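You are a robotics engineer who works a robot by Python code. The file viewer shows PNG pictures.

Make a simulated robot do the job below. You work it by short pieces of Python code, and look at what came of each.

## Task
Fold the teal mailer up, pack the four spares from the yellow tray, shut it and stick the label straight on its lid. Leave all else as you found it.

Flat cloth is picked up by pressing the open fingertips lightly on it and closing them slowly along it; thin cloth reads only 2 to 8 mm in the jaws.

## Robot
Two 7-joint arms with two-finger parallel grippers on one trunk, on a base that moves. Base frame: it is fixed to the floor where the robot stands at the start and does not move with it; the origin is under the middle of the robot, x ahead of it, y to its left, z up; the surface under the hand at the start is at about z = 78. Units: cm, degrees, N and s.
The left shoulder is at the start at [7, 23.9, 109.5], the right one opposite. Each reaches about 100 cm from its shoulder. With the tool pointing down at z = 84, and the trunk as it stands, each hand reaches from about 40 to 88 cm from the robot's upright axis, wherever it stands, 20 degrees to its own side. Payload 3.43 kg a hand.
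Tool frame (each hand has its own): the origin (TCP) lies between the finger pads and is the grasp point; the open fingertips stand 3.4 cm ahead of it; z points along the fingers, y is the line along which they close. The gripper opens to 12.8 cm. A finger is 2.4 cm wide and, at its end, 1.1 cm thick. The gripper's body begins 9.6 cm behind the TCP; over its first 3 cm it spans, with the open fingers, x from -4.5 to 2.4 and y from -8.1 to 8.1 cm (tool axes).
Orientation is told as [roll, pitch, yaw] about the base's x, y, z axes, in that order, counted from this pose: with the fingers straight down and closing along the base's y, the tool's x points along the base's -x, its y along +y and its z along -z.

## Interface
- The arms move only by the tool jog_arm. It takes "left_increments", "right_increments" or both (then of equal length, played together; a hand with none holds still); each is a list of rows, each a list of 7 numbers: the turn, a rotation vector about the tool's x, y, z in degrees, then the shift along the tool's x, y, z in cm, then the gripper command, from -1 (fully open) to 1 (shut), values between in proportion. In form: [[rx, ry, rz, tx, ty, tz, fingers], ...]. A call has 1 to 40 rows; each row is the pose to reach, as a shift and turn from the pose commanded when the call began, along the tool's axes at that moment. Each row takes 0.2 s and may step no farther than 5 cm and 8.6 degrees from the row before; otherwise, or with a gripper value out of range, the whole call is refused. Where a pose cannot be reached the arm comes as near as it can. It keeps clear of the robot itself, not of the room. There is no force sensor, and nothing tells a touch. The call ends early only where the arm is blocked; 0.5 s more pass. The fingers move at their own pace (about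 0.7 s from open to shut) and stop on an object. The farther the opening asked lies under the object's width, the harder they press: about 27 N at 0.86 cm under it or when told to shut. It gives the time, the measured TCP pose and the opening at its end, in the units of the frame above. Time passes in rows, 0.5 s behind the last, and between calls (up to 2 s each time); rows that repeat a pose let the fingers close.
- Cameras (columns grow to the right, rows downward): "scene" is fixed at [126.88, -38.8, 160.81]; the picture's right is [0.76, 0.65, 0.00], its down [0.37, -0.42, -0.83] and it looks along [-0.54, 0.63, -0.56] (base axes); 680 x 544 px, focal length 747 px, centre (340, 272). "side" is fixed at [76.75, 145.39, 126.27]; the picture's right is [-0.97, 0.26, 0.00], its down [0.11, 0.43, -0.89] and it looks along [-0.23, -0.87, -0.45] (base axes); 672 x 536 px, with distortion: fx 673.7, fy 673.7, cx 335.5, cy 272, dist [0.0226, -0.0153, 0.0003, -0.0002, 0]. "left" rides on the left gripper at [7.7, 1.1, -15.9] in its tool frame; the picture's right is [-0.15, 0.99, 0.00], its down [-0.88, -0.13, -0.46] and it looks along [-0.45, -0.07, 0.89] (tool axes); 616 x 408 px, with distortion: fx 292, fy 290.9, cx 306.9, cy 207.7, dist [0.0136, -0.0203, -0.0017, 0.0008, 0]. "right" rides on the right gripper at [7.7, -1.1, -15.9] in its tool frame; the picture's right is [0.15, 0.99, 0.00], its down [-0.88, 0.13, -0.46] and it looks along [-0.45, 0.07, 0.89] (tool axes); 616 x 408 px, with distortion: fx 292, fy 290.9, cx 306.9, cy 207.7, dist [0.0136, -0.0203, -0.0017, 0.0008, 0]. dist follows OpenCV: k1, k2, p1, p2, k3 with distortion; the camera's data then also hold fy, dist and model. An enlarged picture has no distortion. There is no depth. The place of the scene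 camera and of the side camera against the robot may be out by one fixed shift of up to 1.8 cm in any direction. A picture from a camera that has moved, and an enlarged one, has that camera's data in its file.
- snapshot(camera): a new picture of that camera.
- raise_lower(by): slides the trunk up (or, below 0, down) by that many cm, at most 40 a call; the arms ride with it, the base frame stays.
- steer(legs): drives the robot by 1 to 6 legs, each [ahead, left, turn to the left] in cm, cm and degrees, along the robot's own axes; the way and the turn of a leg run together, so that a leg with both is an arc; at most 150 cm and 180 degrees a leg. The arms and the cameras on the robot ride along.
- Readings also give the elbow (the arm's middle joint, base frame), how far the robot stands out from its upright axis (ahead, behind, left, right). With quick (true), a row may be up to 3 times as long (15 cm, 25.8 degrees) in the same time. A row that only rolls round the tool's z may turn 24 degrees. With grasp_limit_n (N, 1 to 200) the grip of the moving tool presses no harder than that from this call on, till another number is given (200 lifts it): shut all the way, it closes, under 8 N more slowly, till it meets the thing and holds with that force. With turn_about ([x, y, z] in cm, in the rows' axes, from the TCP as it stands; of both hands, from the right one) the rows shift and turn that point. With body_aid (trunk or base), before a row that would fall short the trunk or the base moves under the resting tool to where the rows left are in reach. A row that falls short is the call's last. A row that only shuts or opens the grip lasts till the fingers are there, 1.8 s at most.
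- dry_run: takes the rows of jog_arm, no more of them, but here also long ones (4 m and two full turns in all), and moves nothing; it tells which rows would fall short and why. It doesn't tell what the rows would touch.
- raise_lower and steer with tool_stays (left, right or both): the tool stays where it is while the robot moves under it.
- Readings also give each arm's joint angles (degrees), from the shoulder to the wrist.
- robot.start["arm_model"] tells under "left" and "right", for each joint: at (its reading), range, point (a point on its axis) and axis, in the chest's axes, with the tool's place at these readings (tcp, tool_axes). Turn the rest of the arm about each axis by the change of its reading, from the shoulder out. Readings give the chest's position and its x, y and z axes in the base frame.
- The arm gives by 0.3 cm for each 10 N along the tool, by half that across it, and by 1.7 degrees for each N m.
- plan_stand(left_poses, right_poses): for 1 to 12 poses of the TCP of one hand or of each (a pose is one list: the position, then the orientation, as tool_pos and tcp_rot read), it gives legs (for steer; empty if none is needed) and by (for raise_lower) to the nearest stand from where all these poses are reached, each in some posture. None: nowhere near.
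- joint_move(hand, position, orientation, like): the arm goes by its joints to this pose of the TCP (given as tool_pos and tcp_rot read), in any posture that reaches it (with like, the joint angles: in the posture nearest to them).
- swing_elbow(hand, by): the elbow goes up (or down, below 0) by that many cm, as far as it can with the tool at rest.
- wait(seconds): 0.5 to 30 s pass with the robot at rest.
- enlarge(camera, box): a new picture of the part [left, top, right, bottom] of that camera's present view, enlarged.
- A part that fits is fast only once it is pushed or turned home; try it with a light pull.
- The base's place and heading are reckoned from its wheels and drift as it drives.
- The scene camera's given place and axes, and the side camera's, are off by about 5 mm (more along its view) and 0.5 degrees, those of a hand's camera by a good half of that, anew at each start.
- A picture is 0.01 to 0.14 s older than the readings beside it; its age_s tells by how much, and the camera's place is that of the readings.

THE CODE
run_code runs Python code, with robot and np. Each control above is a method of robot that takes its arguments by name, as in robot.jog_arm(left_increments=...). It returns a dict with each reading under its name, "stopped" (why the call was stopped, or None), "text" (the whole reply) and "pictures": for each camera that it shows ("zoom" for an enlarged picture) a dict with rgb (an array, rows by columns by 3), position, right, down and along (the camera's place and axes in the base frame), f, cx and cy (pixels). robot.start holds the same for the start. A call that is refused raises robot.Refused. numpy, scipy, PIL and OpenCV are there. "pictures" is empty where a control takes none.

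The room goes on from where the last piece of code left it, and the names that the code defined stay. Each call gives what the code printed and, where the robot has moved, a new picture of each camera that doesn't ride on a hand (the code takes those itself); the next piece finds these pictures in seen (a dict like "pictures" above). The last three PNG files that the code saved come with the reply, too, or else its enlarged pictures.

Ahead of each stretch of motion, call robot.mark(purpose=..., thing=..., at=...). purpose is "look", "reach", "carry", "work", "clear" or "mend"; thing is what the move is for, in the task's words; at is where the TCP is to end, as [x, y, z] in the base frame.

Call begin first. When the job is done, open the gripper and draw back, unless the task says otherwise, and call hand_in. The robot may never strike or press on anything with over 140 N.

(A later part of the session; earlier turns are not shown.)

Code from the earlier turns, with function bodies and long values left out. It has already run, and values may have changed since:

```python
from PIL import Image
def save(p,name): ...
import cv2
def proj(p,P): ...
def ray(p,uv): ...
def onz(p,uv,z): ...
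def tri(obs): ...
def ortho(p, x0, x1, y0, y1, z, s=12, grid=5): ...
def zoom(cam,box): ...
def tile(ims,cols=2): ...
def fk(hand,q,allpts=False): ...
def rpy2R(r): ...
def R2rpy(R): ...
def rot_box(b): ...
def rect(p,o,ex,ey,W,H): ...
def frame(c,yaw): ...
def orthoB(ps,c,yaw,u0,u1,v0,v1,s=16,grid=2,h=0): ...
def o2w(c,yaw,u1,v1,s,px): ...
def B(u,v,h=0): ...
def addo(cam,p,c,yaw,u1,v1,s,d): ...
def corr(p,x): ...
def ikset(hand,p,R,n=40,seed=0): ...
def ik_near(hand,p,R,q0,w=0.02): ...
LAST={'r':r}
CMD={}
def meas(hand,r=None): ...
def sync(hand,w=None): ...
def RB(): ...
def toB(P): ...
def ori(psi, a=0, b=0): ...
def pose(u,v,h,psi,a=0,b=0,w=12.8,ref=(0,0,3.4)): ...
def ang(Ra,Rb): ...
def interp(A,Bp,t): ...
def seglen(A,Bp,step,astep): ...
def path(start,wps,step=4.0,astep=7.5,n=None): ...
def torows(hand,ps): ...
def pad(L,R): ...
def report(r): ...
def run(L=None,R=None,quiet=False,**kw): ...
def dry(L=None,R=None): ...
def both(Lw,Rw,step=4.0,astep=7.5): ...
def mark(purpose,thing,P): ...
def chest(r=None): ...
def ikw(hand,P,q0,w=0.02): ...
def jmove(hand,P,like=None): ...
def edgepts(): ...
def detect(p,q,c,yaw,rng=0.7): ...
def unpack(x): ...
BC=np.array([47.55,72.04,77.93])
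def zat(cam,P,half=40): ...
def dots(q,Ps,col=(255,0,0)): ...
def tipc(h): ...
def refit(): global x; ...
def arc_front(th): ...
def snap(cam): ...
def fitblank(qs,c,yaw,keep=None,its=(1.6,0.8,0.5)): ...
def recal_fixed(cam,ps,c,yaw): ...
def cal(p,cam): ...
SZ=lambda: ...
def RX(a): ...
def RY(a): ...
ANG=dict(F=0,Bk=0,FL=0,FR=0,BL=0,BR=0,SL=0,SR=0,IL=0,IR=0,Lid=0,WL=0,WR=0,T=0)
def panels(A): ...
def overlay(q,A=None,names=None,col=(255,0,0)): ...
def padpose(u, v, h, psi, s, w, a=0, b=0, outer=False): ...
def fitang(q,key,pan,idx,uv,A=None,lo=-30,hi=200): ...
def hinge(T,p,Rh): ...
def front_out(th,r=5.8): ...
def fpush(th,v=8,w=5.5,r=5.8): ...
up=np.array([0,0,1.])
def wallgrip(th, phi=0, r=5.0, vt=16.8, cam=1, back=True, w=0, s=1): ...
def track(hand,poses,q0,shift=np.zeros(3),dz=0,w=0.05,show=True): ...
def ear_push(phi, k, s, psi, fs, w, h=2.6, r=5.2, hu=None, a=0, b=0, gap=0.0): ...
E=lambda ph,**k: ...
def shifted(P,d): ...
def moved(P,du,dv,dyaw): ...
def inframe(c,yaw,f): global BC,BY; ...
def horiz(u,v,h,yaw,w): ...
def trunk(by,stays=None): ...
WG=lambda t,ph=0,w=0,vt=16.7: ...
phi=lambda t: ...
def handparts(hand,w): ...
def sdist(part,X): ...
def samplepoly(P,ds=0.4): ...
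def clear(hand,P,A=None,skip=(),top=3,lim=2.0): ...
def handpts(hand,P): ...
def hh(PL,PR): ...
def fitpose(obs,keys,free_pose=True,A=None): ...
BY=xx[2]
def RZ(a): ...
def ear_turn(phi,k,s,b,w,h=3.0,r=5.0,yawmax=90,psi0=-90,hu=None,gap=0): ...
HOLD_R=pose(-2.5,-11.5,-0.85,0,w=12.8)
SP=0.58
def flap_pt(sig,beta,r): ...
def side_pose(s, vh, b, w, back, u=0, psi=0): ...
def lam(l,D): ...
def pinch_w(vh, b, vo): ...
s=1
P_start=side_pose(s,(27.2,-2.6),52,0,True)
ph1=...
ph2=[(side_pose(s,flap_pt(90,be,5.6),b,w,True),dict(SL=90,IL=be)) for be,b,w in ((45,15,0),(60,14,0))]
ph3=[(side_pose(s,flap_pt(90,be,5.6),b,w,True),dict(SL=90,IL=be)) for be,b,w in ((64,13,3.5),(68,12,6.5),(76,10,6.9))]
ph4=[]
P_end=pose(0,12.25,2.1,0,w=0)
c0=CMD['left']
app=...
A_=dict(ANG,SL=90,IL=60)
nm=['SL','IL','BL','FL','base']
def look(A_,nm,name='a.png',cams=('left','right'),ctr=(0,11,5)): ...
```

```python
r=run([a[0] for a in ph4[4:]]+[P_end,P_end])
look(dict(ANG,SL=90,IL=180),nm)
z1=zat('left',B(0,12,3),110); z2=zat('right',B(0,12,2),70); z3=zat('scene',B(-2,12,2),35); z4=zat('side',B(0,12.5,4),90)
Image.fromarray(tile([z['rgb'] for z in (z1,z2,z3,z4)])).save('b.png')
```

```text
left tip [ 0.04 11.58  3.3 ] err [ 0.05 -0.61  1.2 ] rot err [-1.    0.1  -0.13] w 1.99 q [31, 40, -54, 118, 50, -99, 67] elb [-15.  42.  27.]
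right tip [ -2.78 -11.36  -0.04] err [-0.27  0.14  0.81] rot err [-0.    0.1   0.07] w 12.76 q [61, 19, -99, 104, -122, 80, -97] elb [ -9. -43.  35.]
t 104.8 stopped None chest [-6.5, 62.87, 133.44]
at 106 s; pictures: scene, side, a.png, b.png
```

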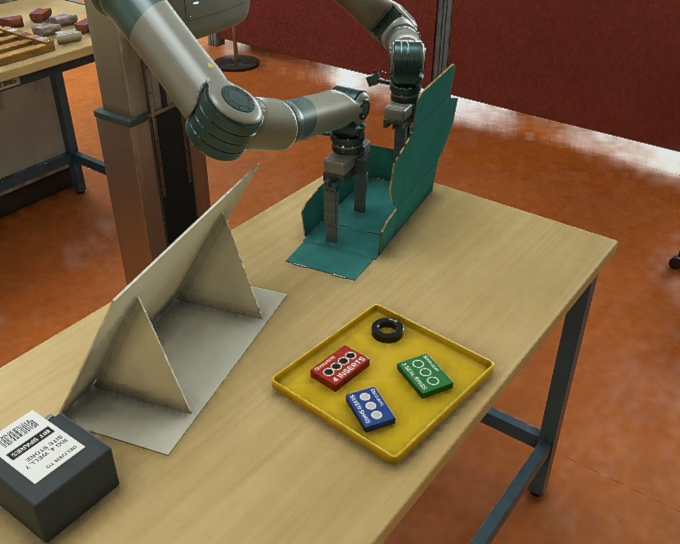

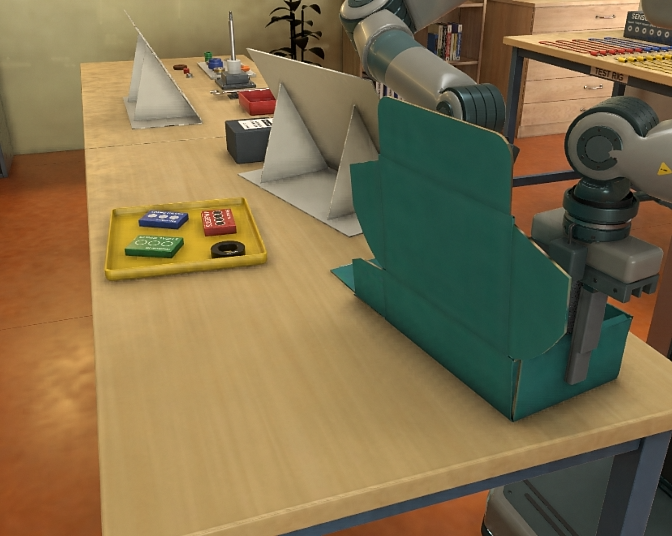

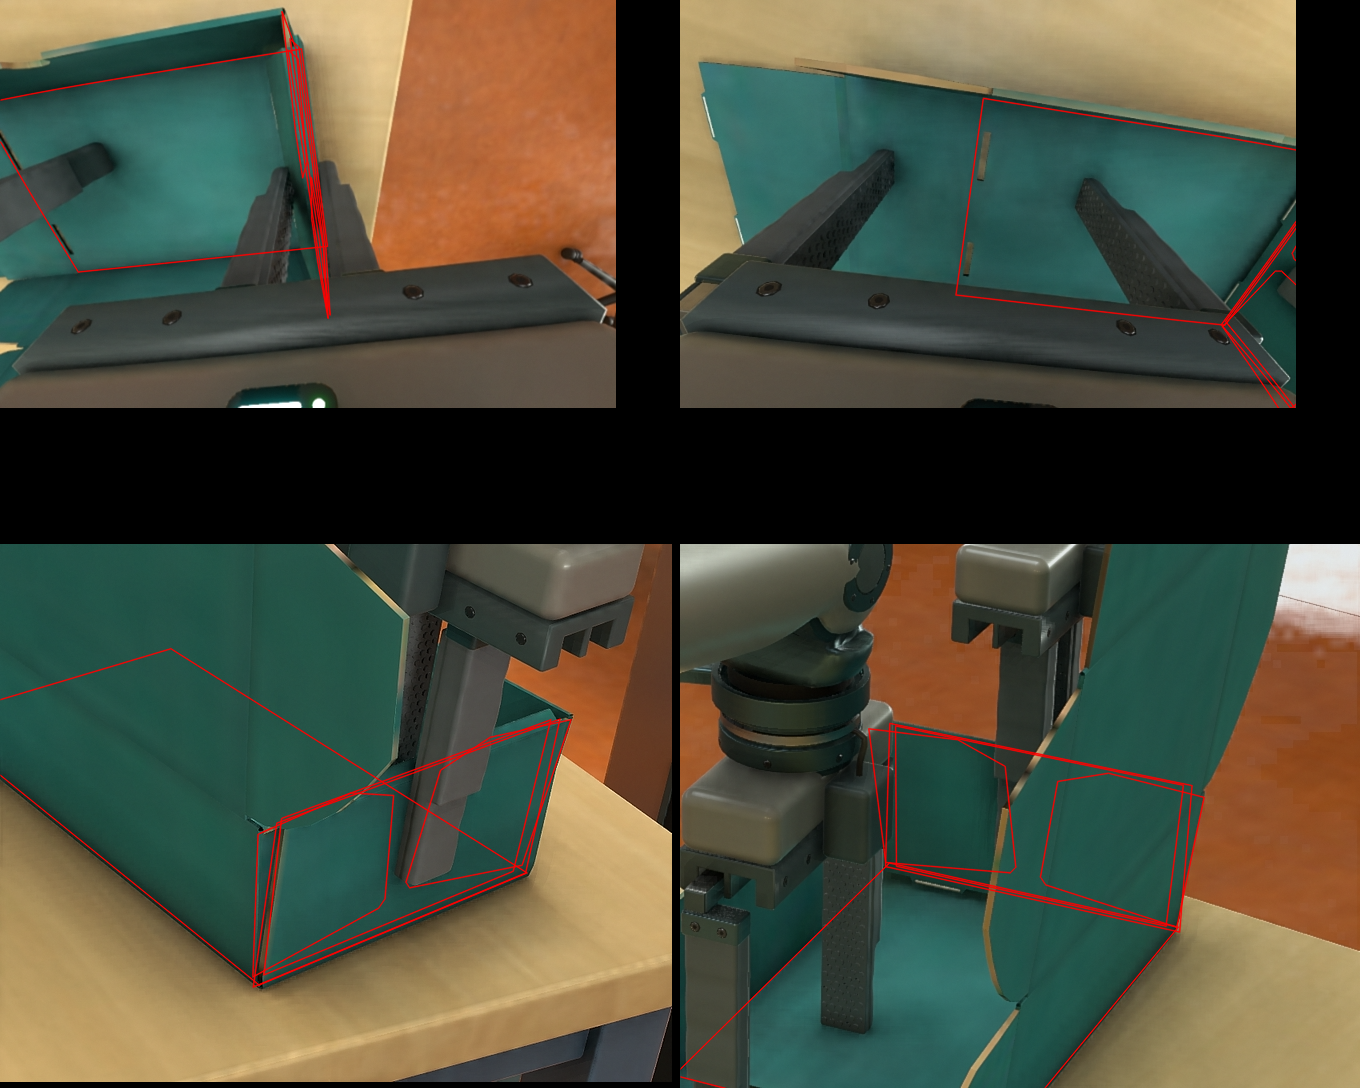

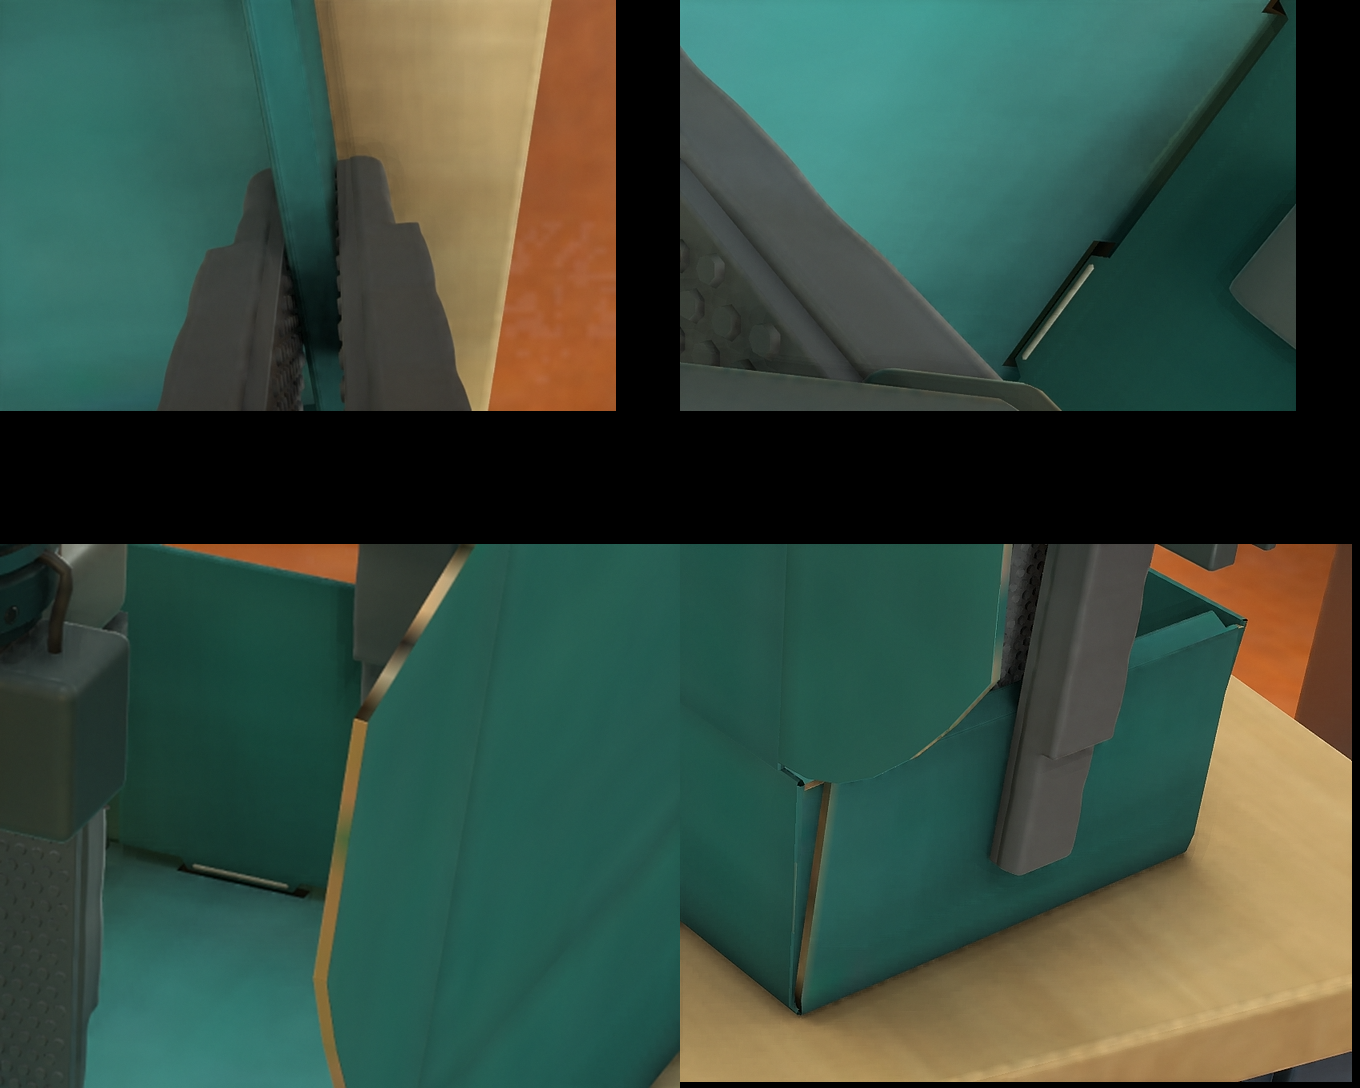

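```python
r=robot.wait(seconds=0.5); LAST['r']=r; report(r)
z1=zat('left',B(-5,12,3),60); z2=zat('right',B(-4.3,12,0.3),40); z3=zat('scene',B(-4.3,12,0.5),18); z4=zat('side',B(-7,12.3,7),35)
Image.fromarray(tile([z['rgb'] for z in (z1,z2,z3,z4)])).save('b.png')
```

```text
left tip [ 0.1  12.19  2.84] err [ 0.1  -0.06  0.74] rot err [ 0.1  -0.   -0.23] w 0.83 q [31, 40, -55, 117, 49, -99, 67] elb [-15.  42.  27.]
right tip [ -2.77 -11.36  -0.04] err [-0.26  0.14  0.81] rot err [-0.    0.1   0.07] w 12.76 q [61, 19, -99, 104, -122, 80, -97] elb [-10. -44.  35.]
t 106.8 stopped None chest [-6.55, 63.16, 133.5]
at 107 s; pictures: scene, side, b.png
```

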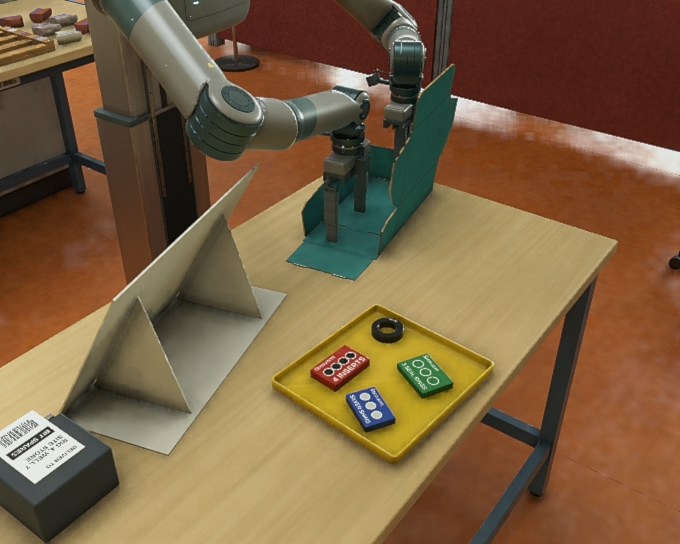

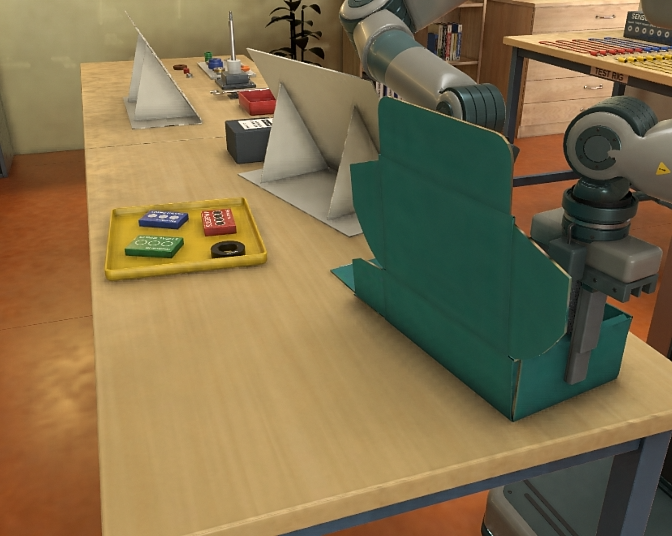

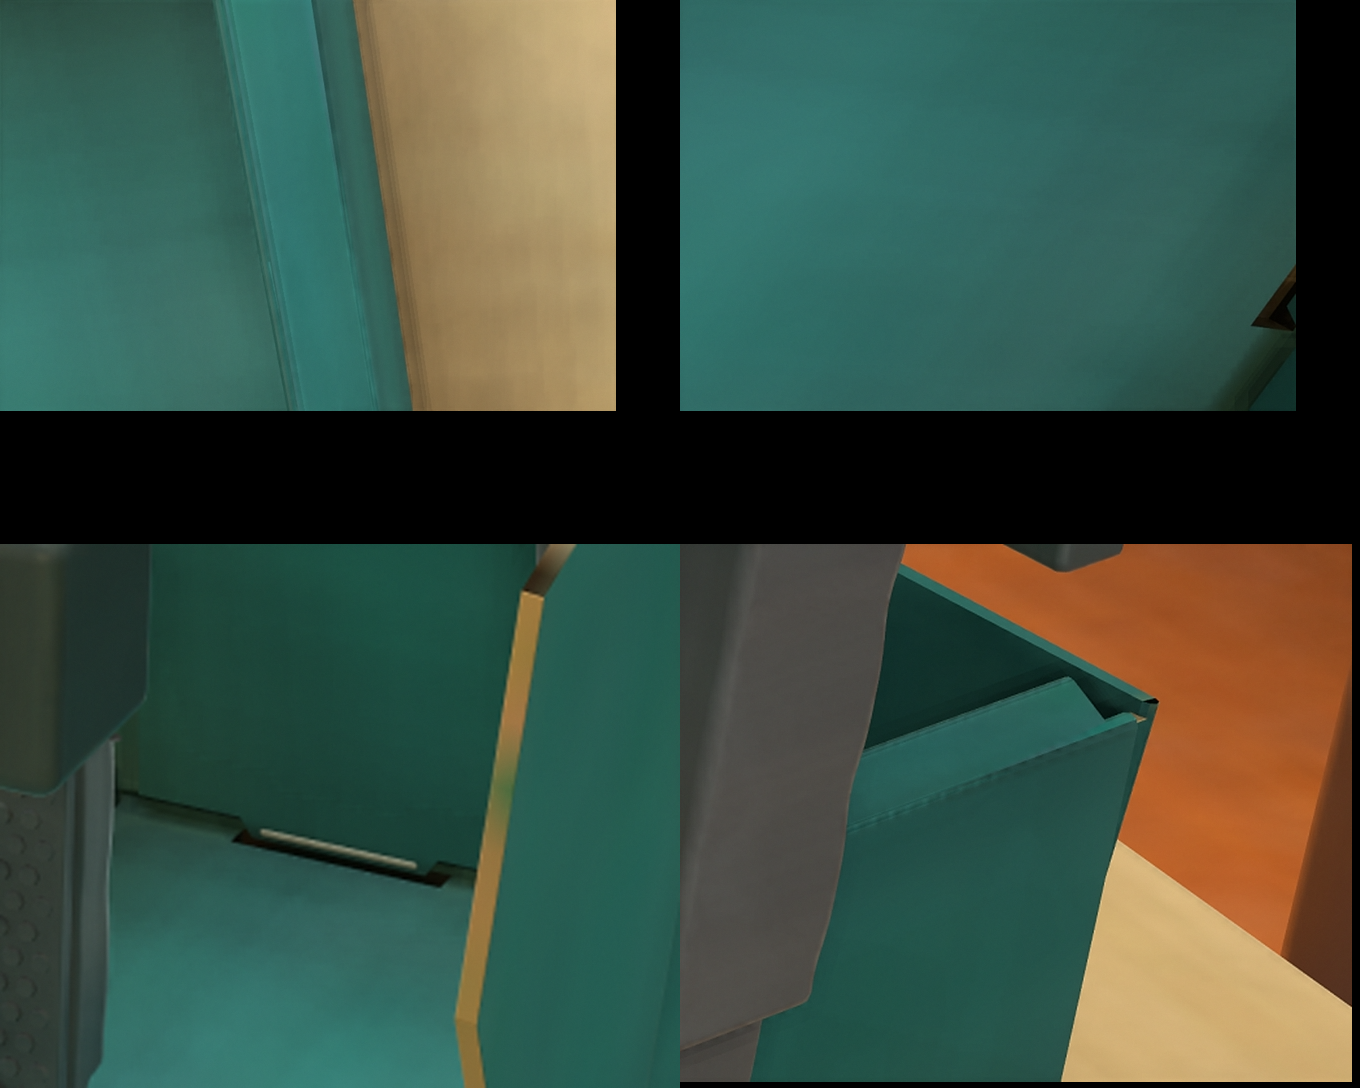

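```python
P2=shifted(P_end,-0.8*up)
r=run(path(CMD['left'],[P2],n=3))
def seat(name='b.png'):
    z1=snap('left'); z2=snap('right'); z3=zat('scene',B(-4.3,12,0.5),18); z4=zat('side',B(-7,12.3,7),35)
    Image.fromarray(tile([z['rgb'] for z in (z1,z2,z3,z4)])).save(name)
seat()
```

```text
left tip [ 0.13 12.32  2.7 ] err [0.11 0.07 1.4 ] rot err [-0.   -0.3  -0.23] w 0.89 q [31, 40, -55, 117, 48, -99, 66] elb [-15.  42.  27.]
right tip [ -2.77 -11.36  -0.04] err [-0.27  0.14  0.81] rot err [ 0.   -0.1   0.07] w 12.76 q [61, 19, -99, 104, -122, 80, -97] elb [-10. -44.  35.]
t 107.8 stopped None chest [-6.66, 63.12, 133.52]
at 108 s; pictures: scene, side, b.png
```

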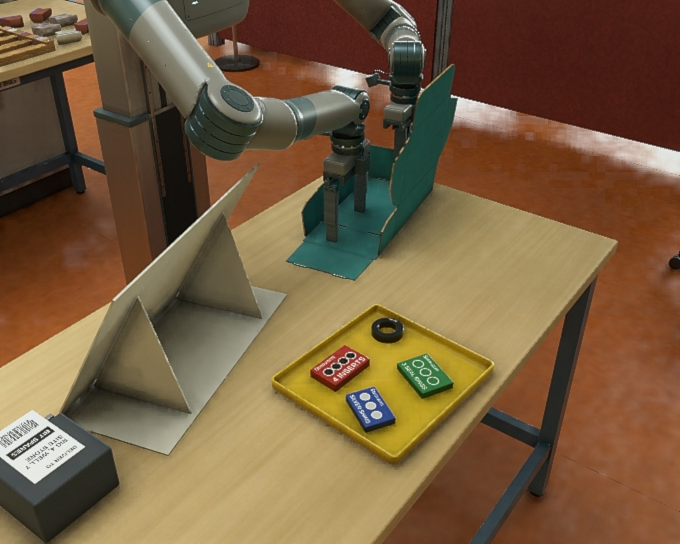

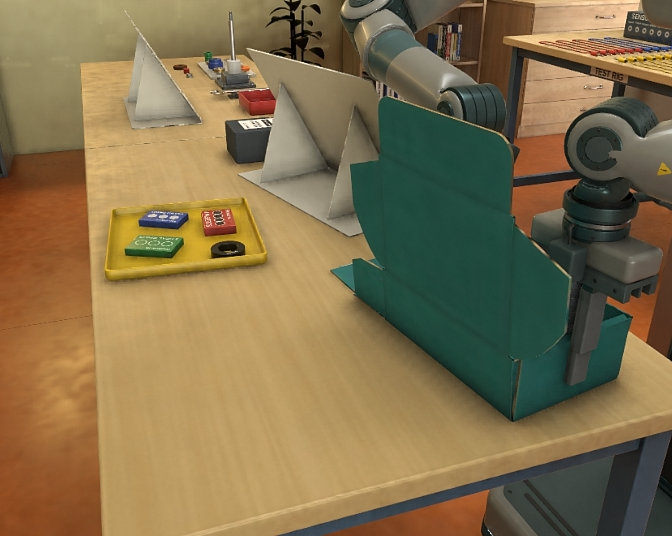

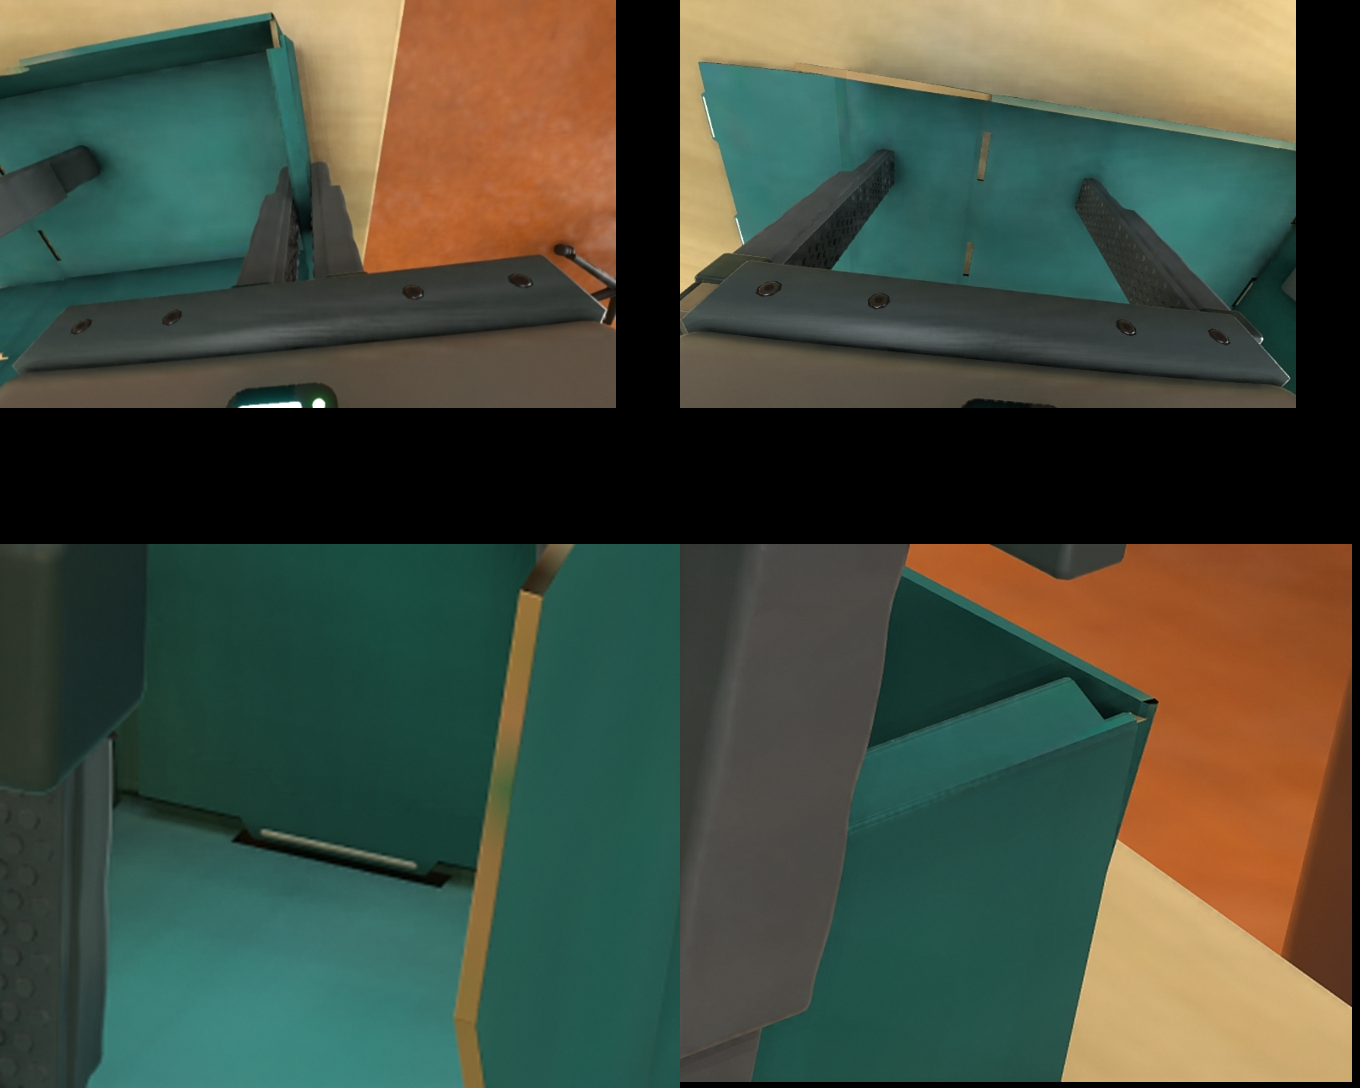

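```python
za=zat('scene',B(-4.3,12,0.5),18); zb=zat('side',B(-7,12.3,7),35)
r=run([P2,P2],grasp_limit_n=12)
zc=zat('scene',B(-4.3,12,0.5),18); zd_=zat('side',B(-7,12.3,7),35)
Image.fromarray(tile([z['rgb'] for z in (za,zb,zc,zd_)])).save('b.png')
```

```text
left tip [ 0.33 12.23  1.93] err [ 0.33 -0.03  0.63] rot err [ 0.1  -0.   -0.23] w 0.89 q [31, 40, -55, 116, 48, -98, 66] elb [-15.  42.  27.]
right tip [ -2.79 -11.47  -0.12] err [-0.28  0.03  0.73] rot err [-0.    0.1   0.17] w 12.76 q [61, 19, -99, 104, -122, 80, -97] elb [-10. -44.  35.]
t 108.6 stopped None chest [-6.51, 63.15, 133.49]
at 109 s; pictures: scene, side, b.png
```

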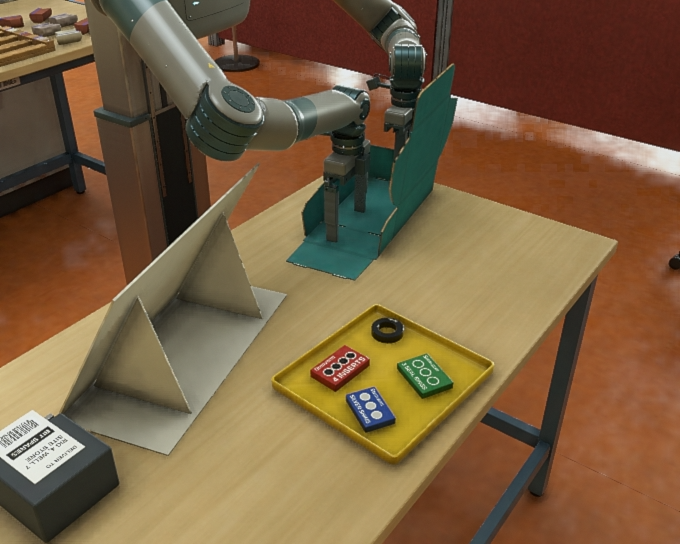

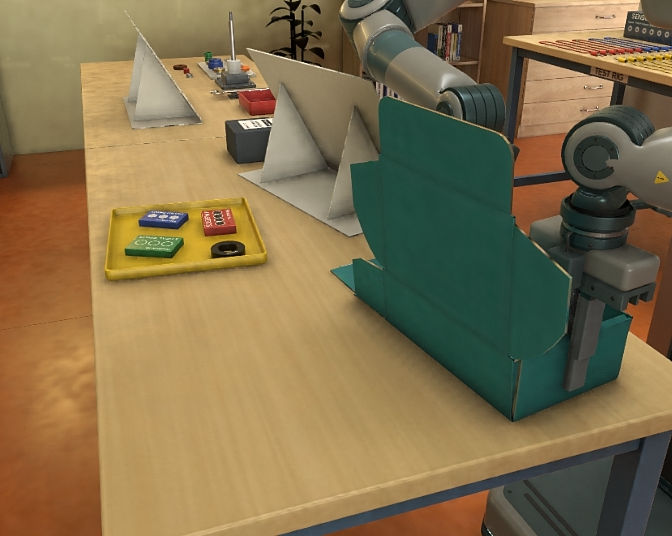

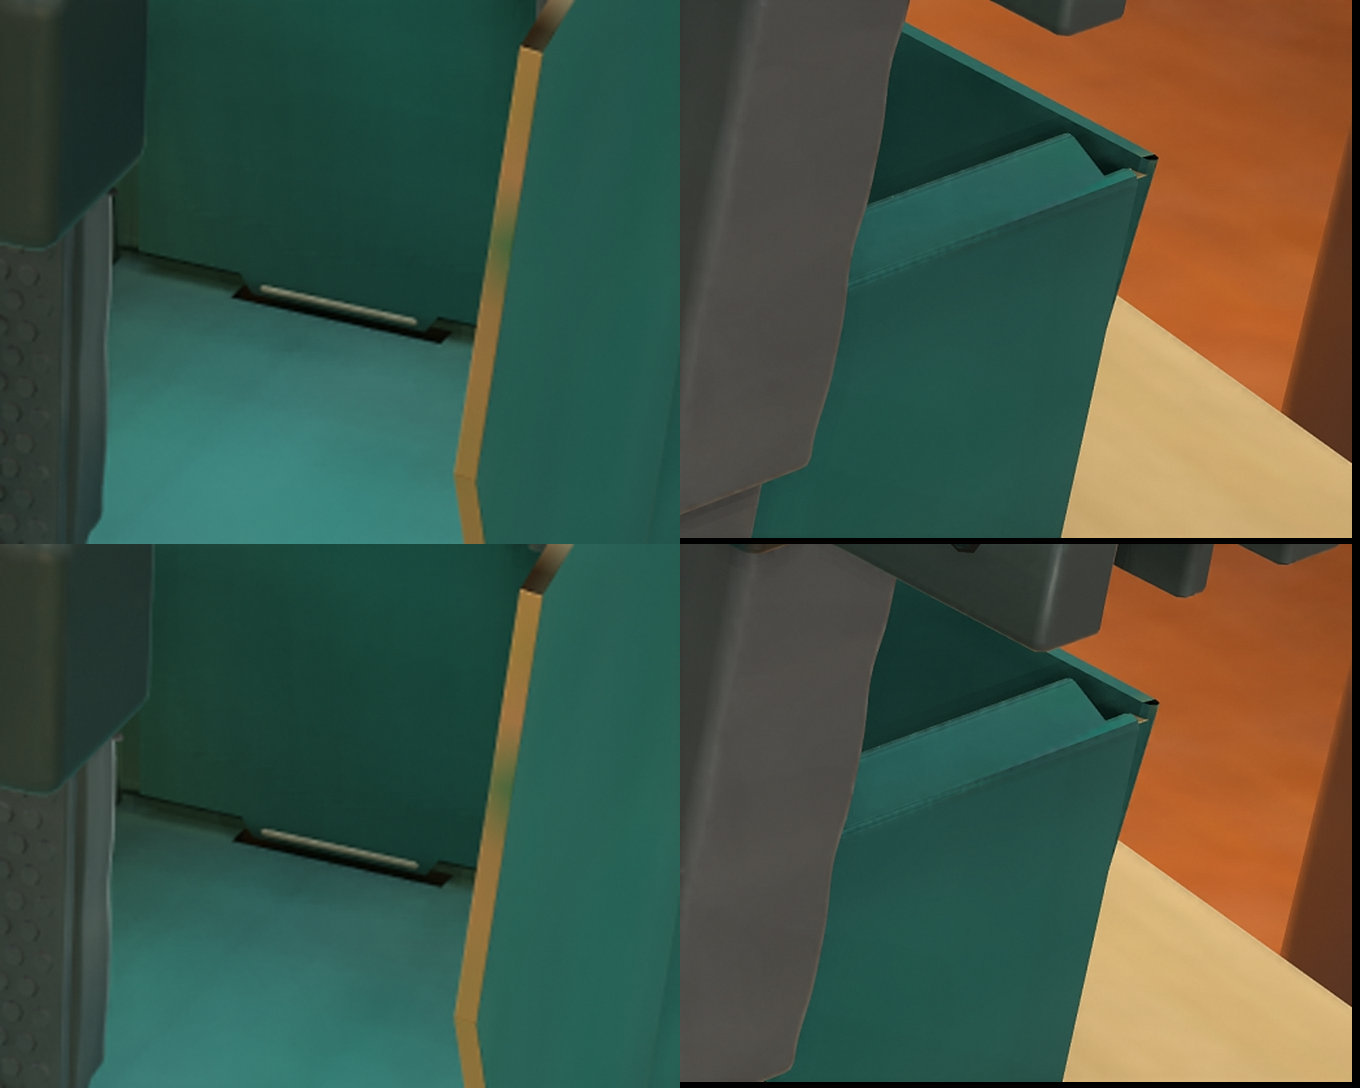

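```python
ANG.update(SL=90,IL=180,F=85.5,Bk=85,Lid=-1.5,FL=90,BL=90)
def pinchL(t,w): return pose(-2.5*t,12.27,1.9+0.3*t,0,-32*t,0,w=w)
Lp=[pinchL(0,1.25)]+[pinchL(t,1.25) for t in (0.2,0.45,0.7,0.9,1)]+[pinchL(1,0)]
PRs=lambda h: pose(2.5,11.5,h,0,0,0,w=0)
Rp=path(CMD['right'],[pose(-2.0,-11.0,6,0,w=8),pose(-0.5,-4,11,0,w=0),pose(2.5,9,11,0,w=0),PRs(9.6)],step=4)
print(clear('left',Lp[-1],skip=('SL','IL','FL','BL')),[hh(Lp[-1],P) for P in Rp+[PRs(8.2)]],[clear('right',P,lim=1.0) for P in Rp])
track('right',Rp[::3],LAST['r']['right_joint angles'])
d=dry(Lp,[CMD['right']]*len(Lp)+Rp+[PRs(7)])
```

```text
[(0.96, 'fin+', 'F'), (1.56, 'tip+', 'base')] [9.2, 9.3, 8.4, 8.9, 7.3, 6.7, 5.4, 4.5, 4.1] [[], [], [], [], [], [], [], []]
[  68.   18. -104.  106. -116.   77.  -94.] 0.0 [ -7. -43.  39.]
[  78.    8. -104.  103. -105.   78.  -89.] 0.0 [ -3. -37.  46.]
[  77.   -8. -102.   84. -102.   79.  -93.] 0.0 [ -3. -25.  45.]
every row is in reach
at 109 s; pictures: scene, side
```

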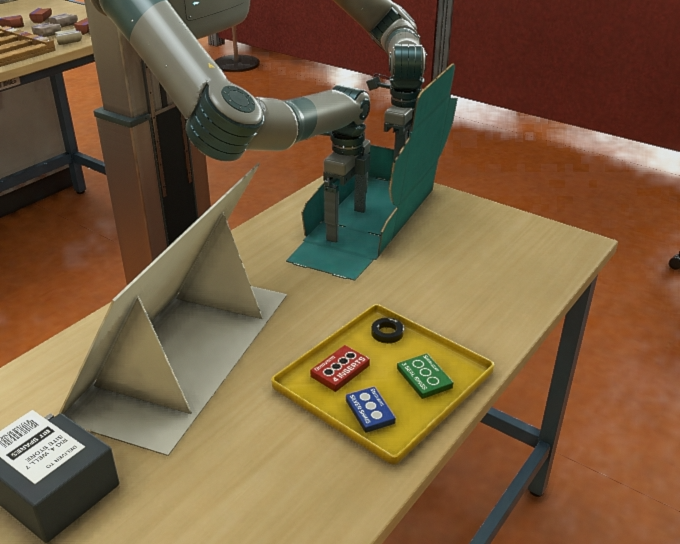

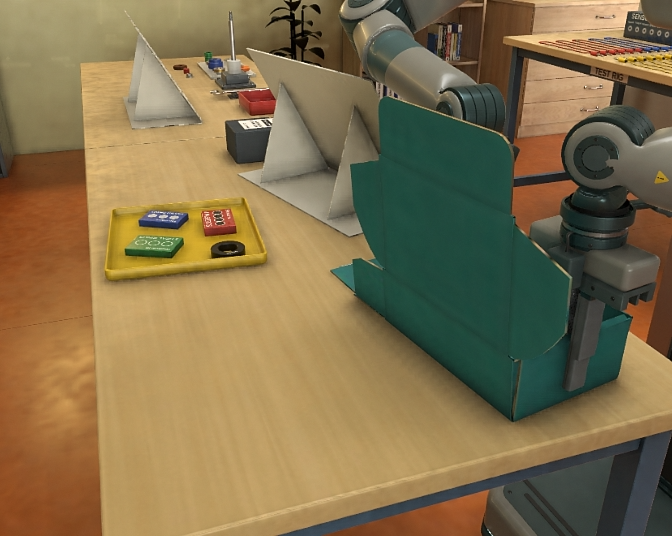

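```python
mark('work','teal mailer left side wall',Lp[-1])
r=run(Lp)
za=zat('scene',B(4.3,12,0.5),18); za2=zat('right',B(4.3,12,0.3),50)
mark('reach','teal mailer left side wall',Rp[-1])
r=run(R=Rp)
zb=zat('side',B(2,12.3,8),60); zc=snap('right')
Image.fromarray(tile([za2['rgb'],zat('scene',B(-2,12,2),30)['rgb'],dots(zb,tipc('right')),zc['rgb']])).save('b.png')
```

```text
left tip [-2.34 12.28  2.33] err [0.16 0.01 0.13] rot err [-0.08 -0.1   0.02] w 0.9 q [16, 44, -64, 134, 1, -91, 78] elb [-24.  45.  24.]
right tip [ -2.78 -11.42  -0.12] err [-0.27  0.08  0.73] rot err [0.1  0.1  0.17] w 12.76 q [61, 19, -99, 104, -122, 80, -97] elb [-10. -44.  35.]
t 110.7 stopped None chest [-6.47, 63.18, 133.5]
left tip [-2.32 12.42  2.33] err [0.17 0.14 0.13] rot err [ 0.08 -0.1   0.12] w 0.85 q [15, 44, -65, 134, 0, -91, 78] elb [-24.  45.  24.]
right tip [ 2.2  11.83  9.47] err [-0.29  0.35 -0.13] rot err [-0.3   0.1   0.17] w 0.02 q [68, -12, -93, 78, -112, 87, -96] elb [ -5. -22.  39.]
t 112.9 stopped None chest [-6.21, 63.53, 133.57]
at 113 s; pictures: scene, side, b.png
```

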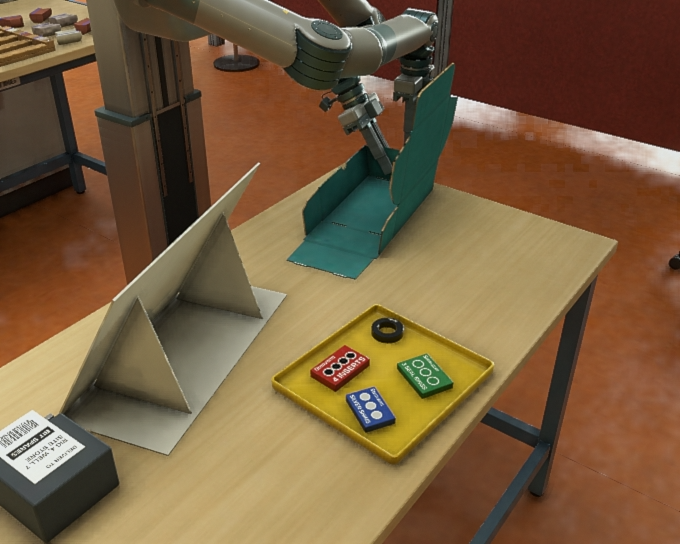

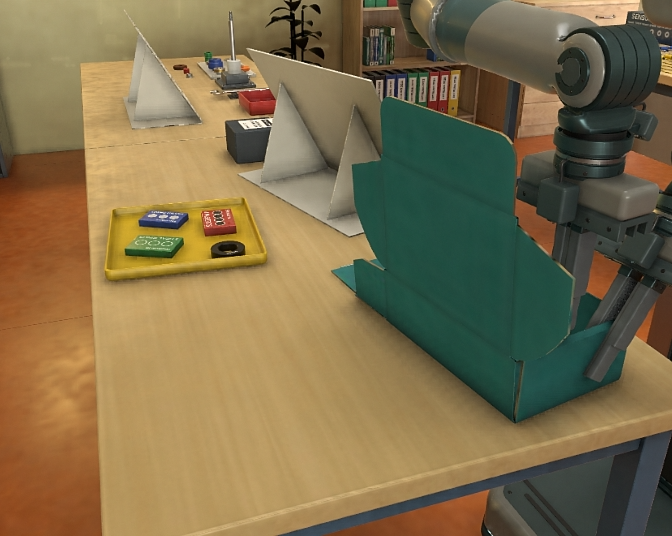

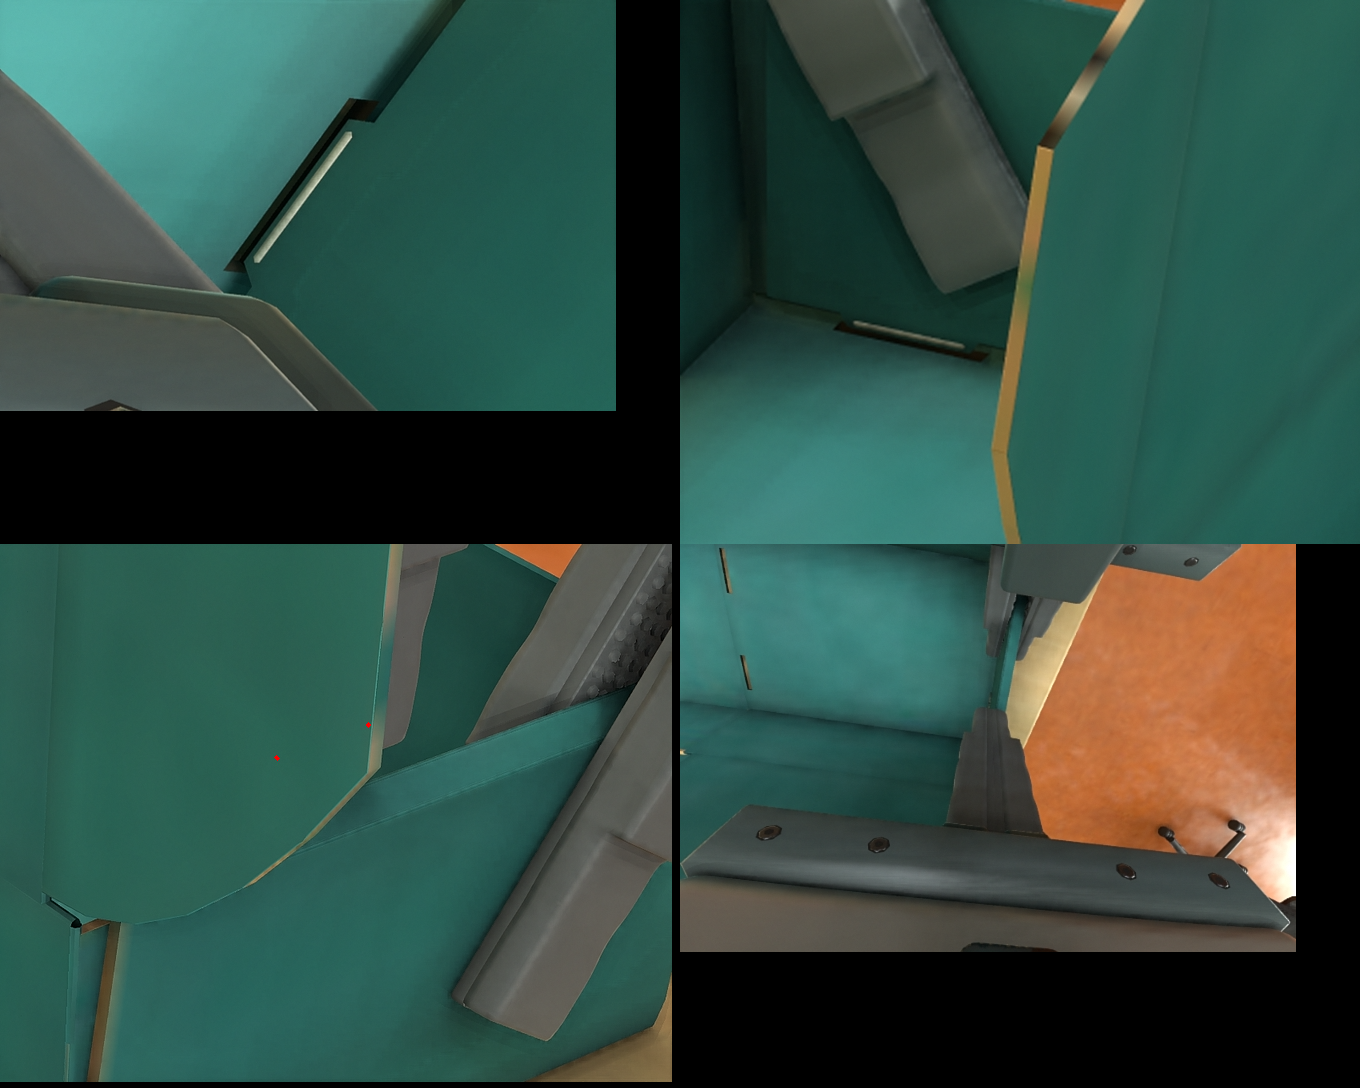

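```python
mark('work','teal mailer left side wall',PRs(7.2))
r=run(R=[PRs(h) for h in (8.8,8.2,7.7,7.2)])
zb=zat('side',B(0,12.3,8),70)
Image.fromarray(tile([snap('left')['rgb'],zat('scene',B(-4.3,12,0.5),18)['rgb'],zb['rgb'],zat('right',B(0,11.5,0),60)['rgb']])).save('b.png')
```

```text
left tip [-2.34 12.41  2.33] err [0.16 0.13 0.13] rot err [ 0.08 -0.1   0.22] w 0.85 q [15, 44, -65, 133, 0, -90, 78] elb [-24.  45.  24.]
right tip [ 2.34 11.81  7.9 ] err [-0.16  0.29  0.7 ] rot err [ 0.2  -0.1   0.17] w 0.02 q [67, -12, -94, 77, -112, 86, -97] elb [ -5. -21.  39.]
t 114.0 stopped None chest [-6.39, 63.47, 133.67]
at 114 s; pictures: scene, side, b.png
```

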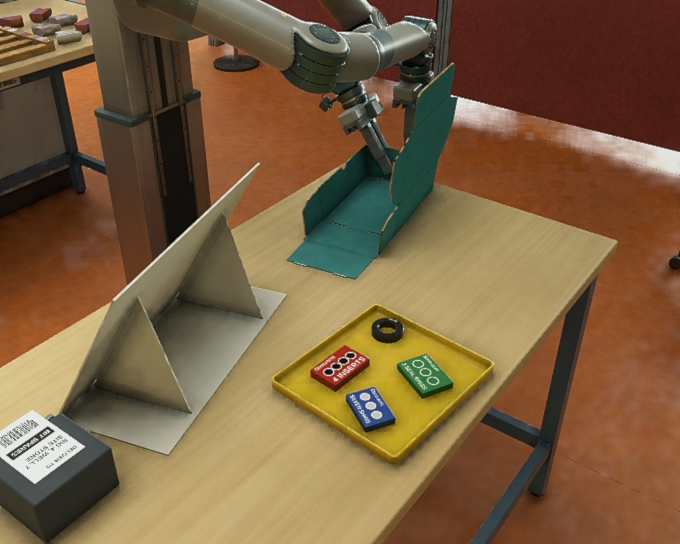

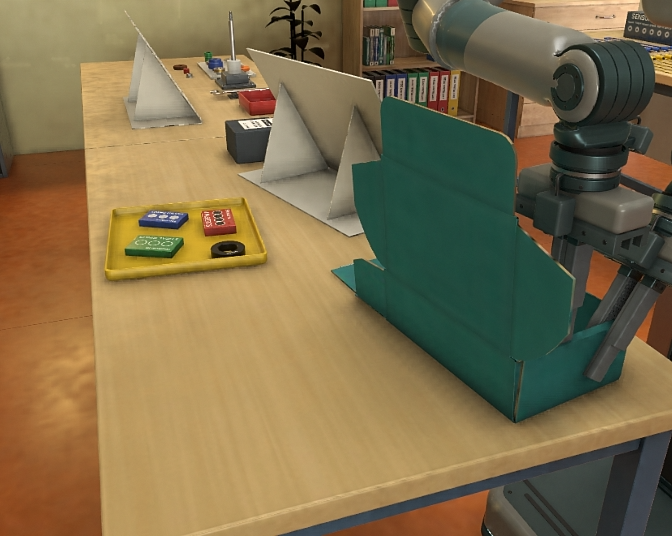

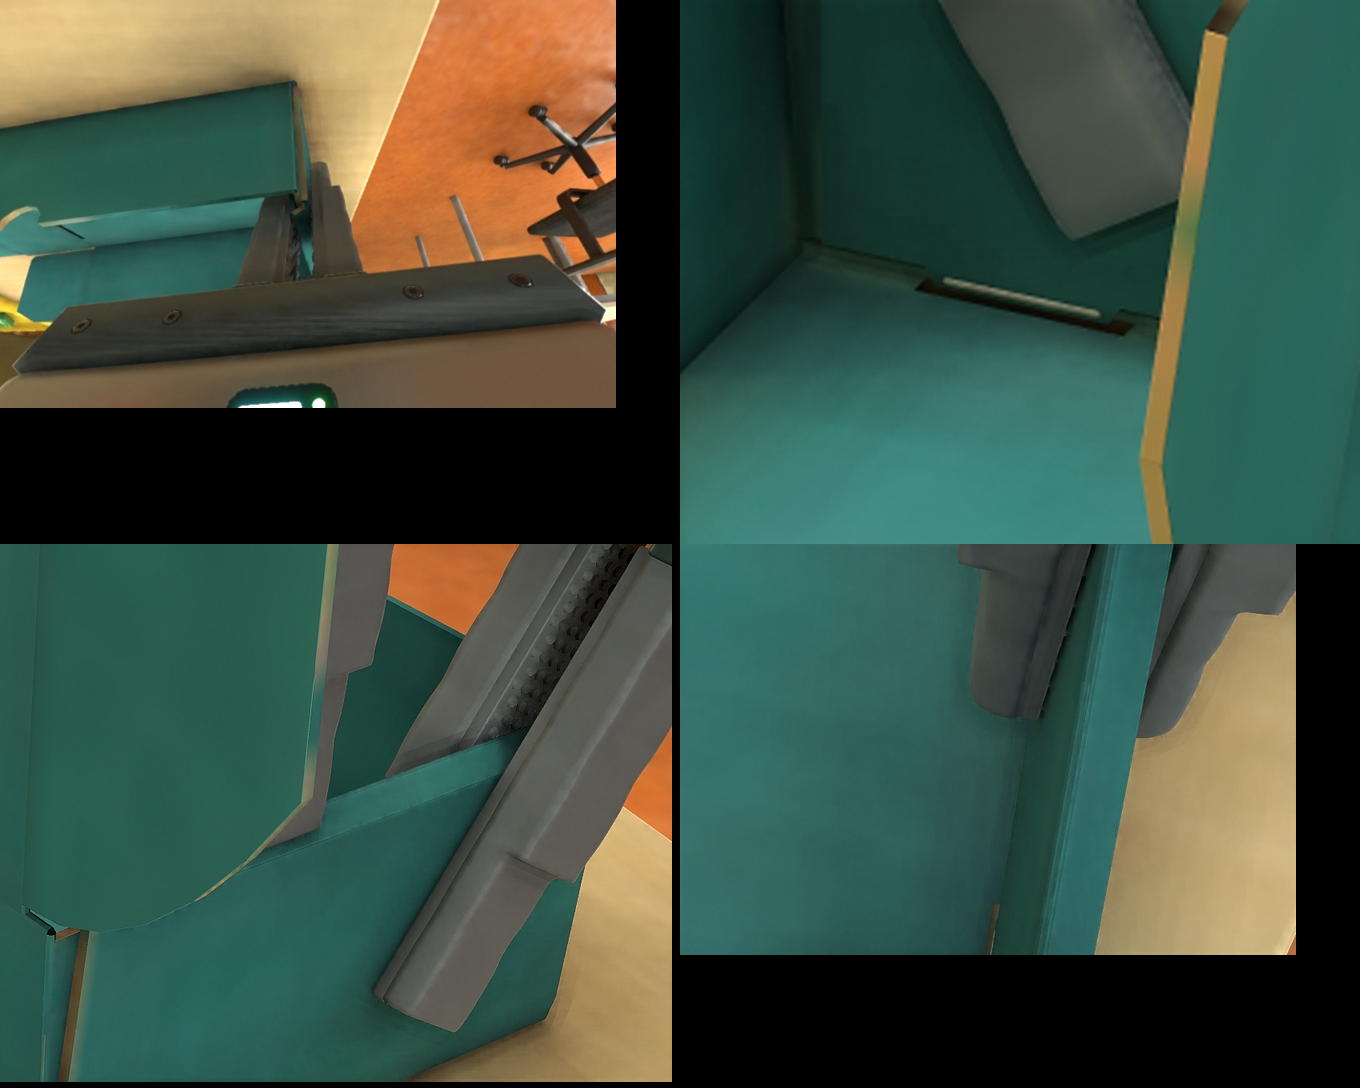

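```python
q1=cal(zoom('left',[255,160,345,220]),'left'); q2=cal(zoom('right',[280,40,380,180]),'right'); q3=zat('side',B(8,12.3,7.5),25); q4=zat('scene',B(-6,12,7),22)
def marks(q):
    im=q['rgb'].copy()
    for u in (-8.3,8.3):
        for v in (12.0,12.55):
            for h,c in ((7.5,(255,255,0)),(8,(255,0,0)),(8.5,(0,0,255))):
                uv=proj(q,B(u,v+0.13,h)); cv2.circle(im,(int(uv[0]),int(uv[1])),2,c,-1)
    return im
Image.fromarray(tile([marks(q) for q in (q1,q2,q3,q4)])).save('b.png')
```

```text
at 114 s; pictures: b.png
```

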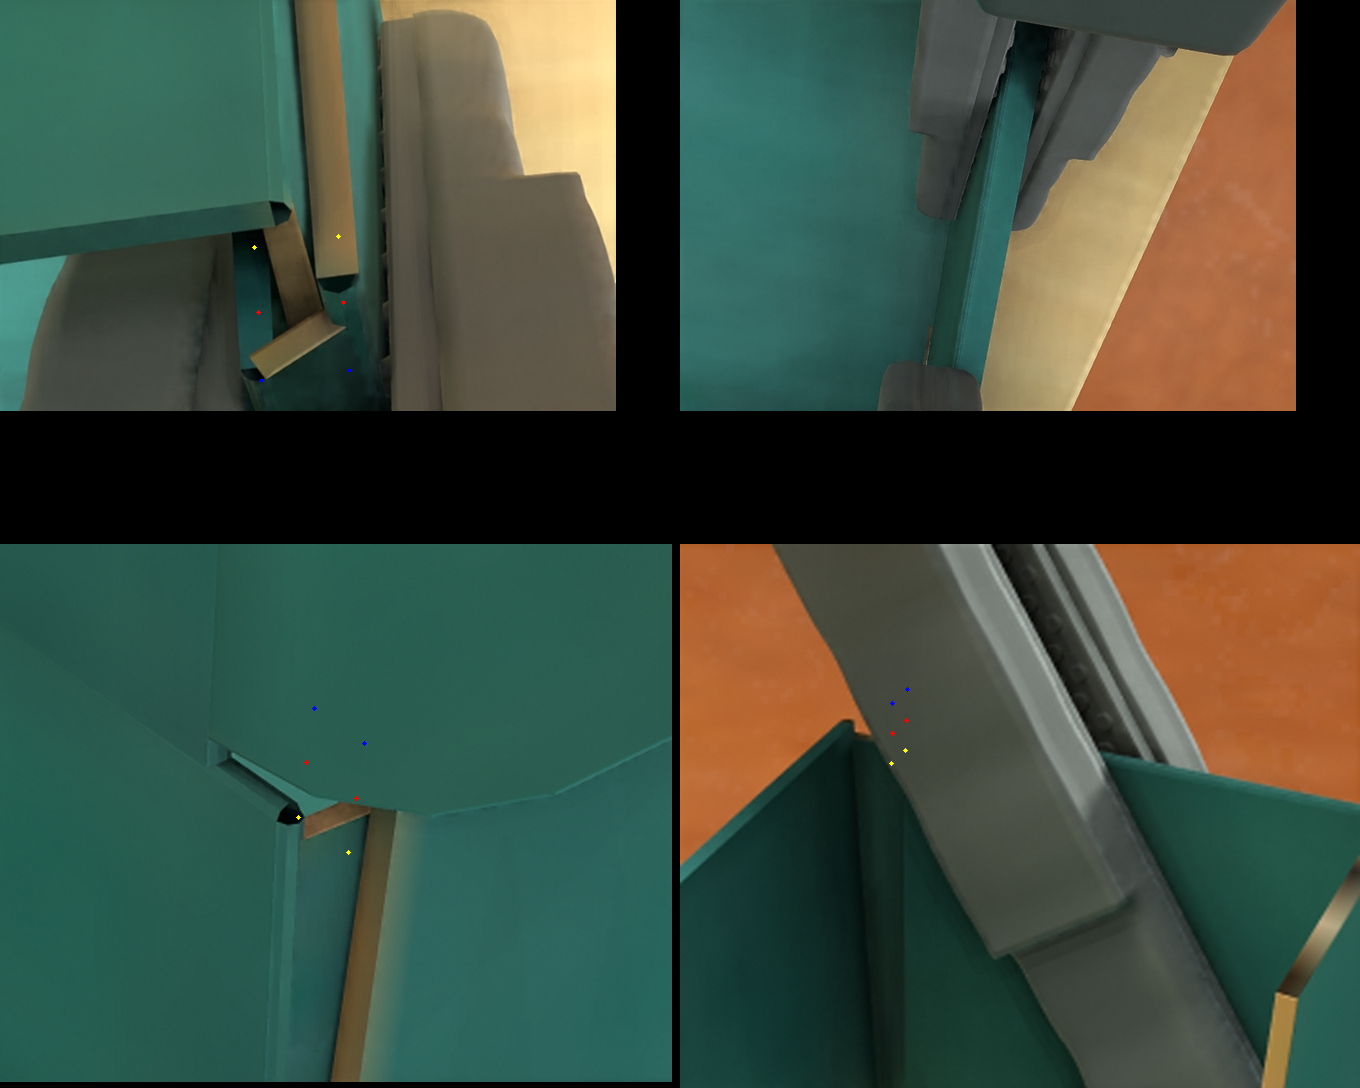

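```python
qa=zat('right',B(4.0,12,0),26); qb=zat('right',B(4.3,-12,0),26); qc=zat('right',B(-4.3,-12,0),26)
ims=[orthoB([qa],BC,BY,1,8,10,14.5,s=90,grid=1),orthoB([qb],BC,BY,1,8,-14,-9.5,s=90,grid=1),orthoB([qc],BC,BY,-8,-1,-14,-9.5,s=90,grid=1)]
Image.fromarray(tile(ims,3)).save('b.png'); print(toB(qa['position']))
```

```text
[-5.14 10.38 27.13]
at 114 s; pictures: b.png
```

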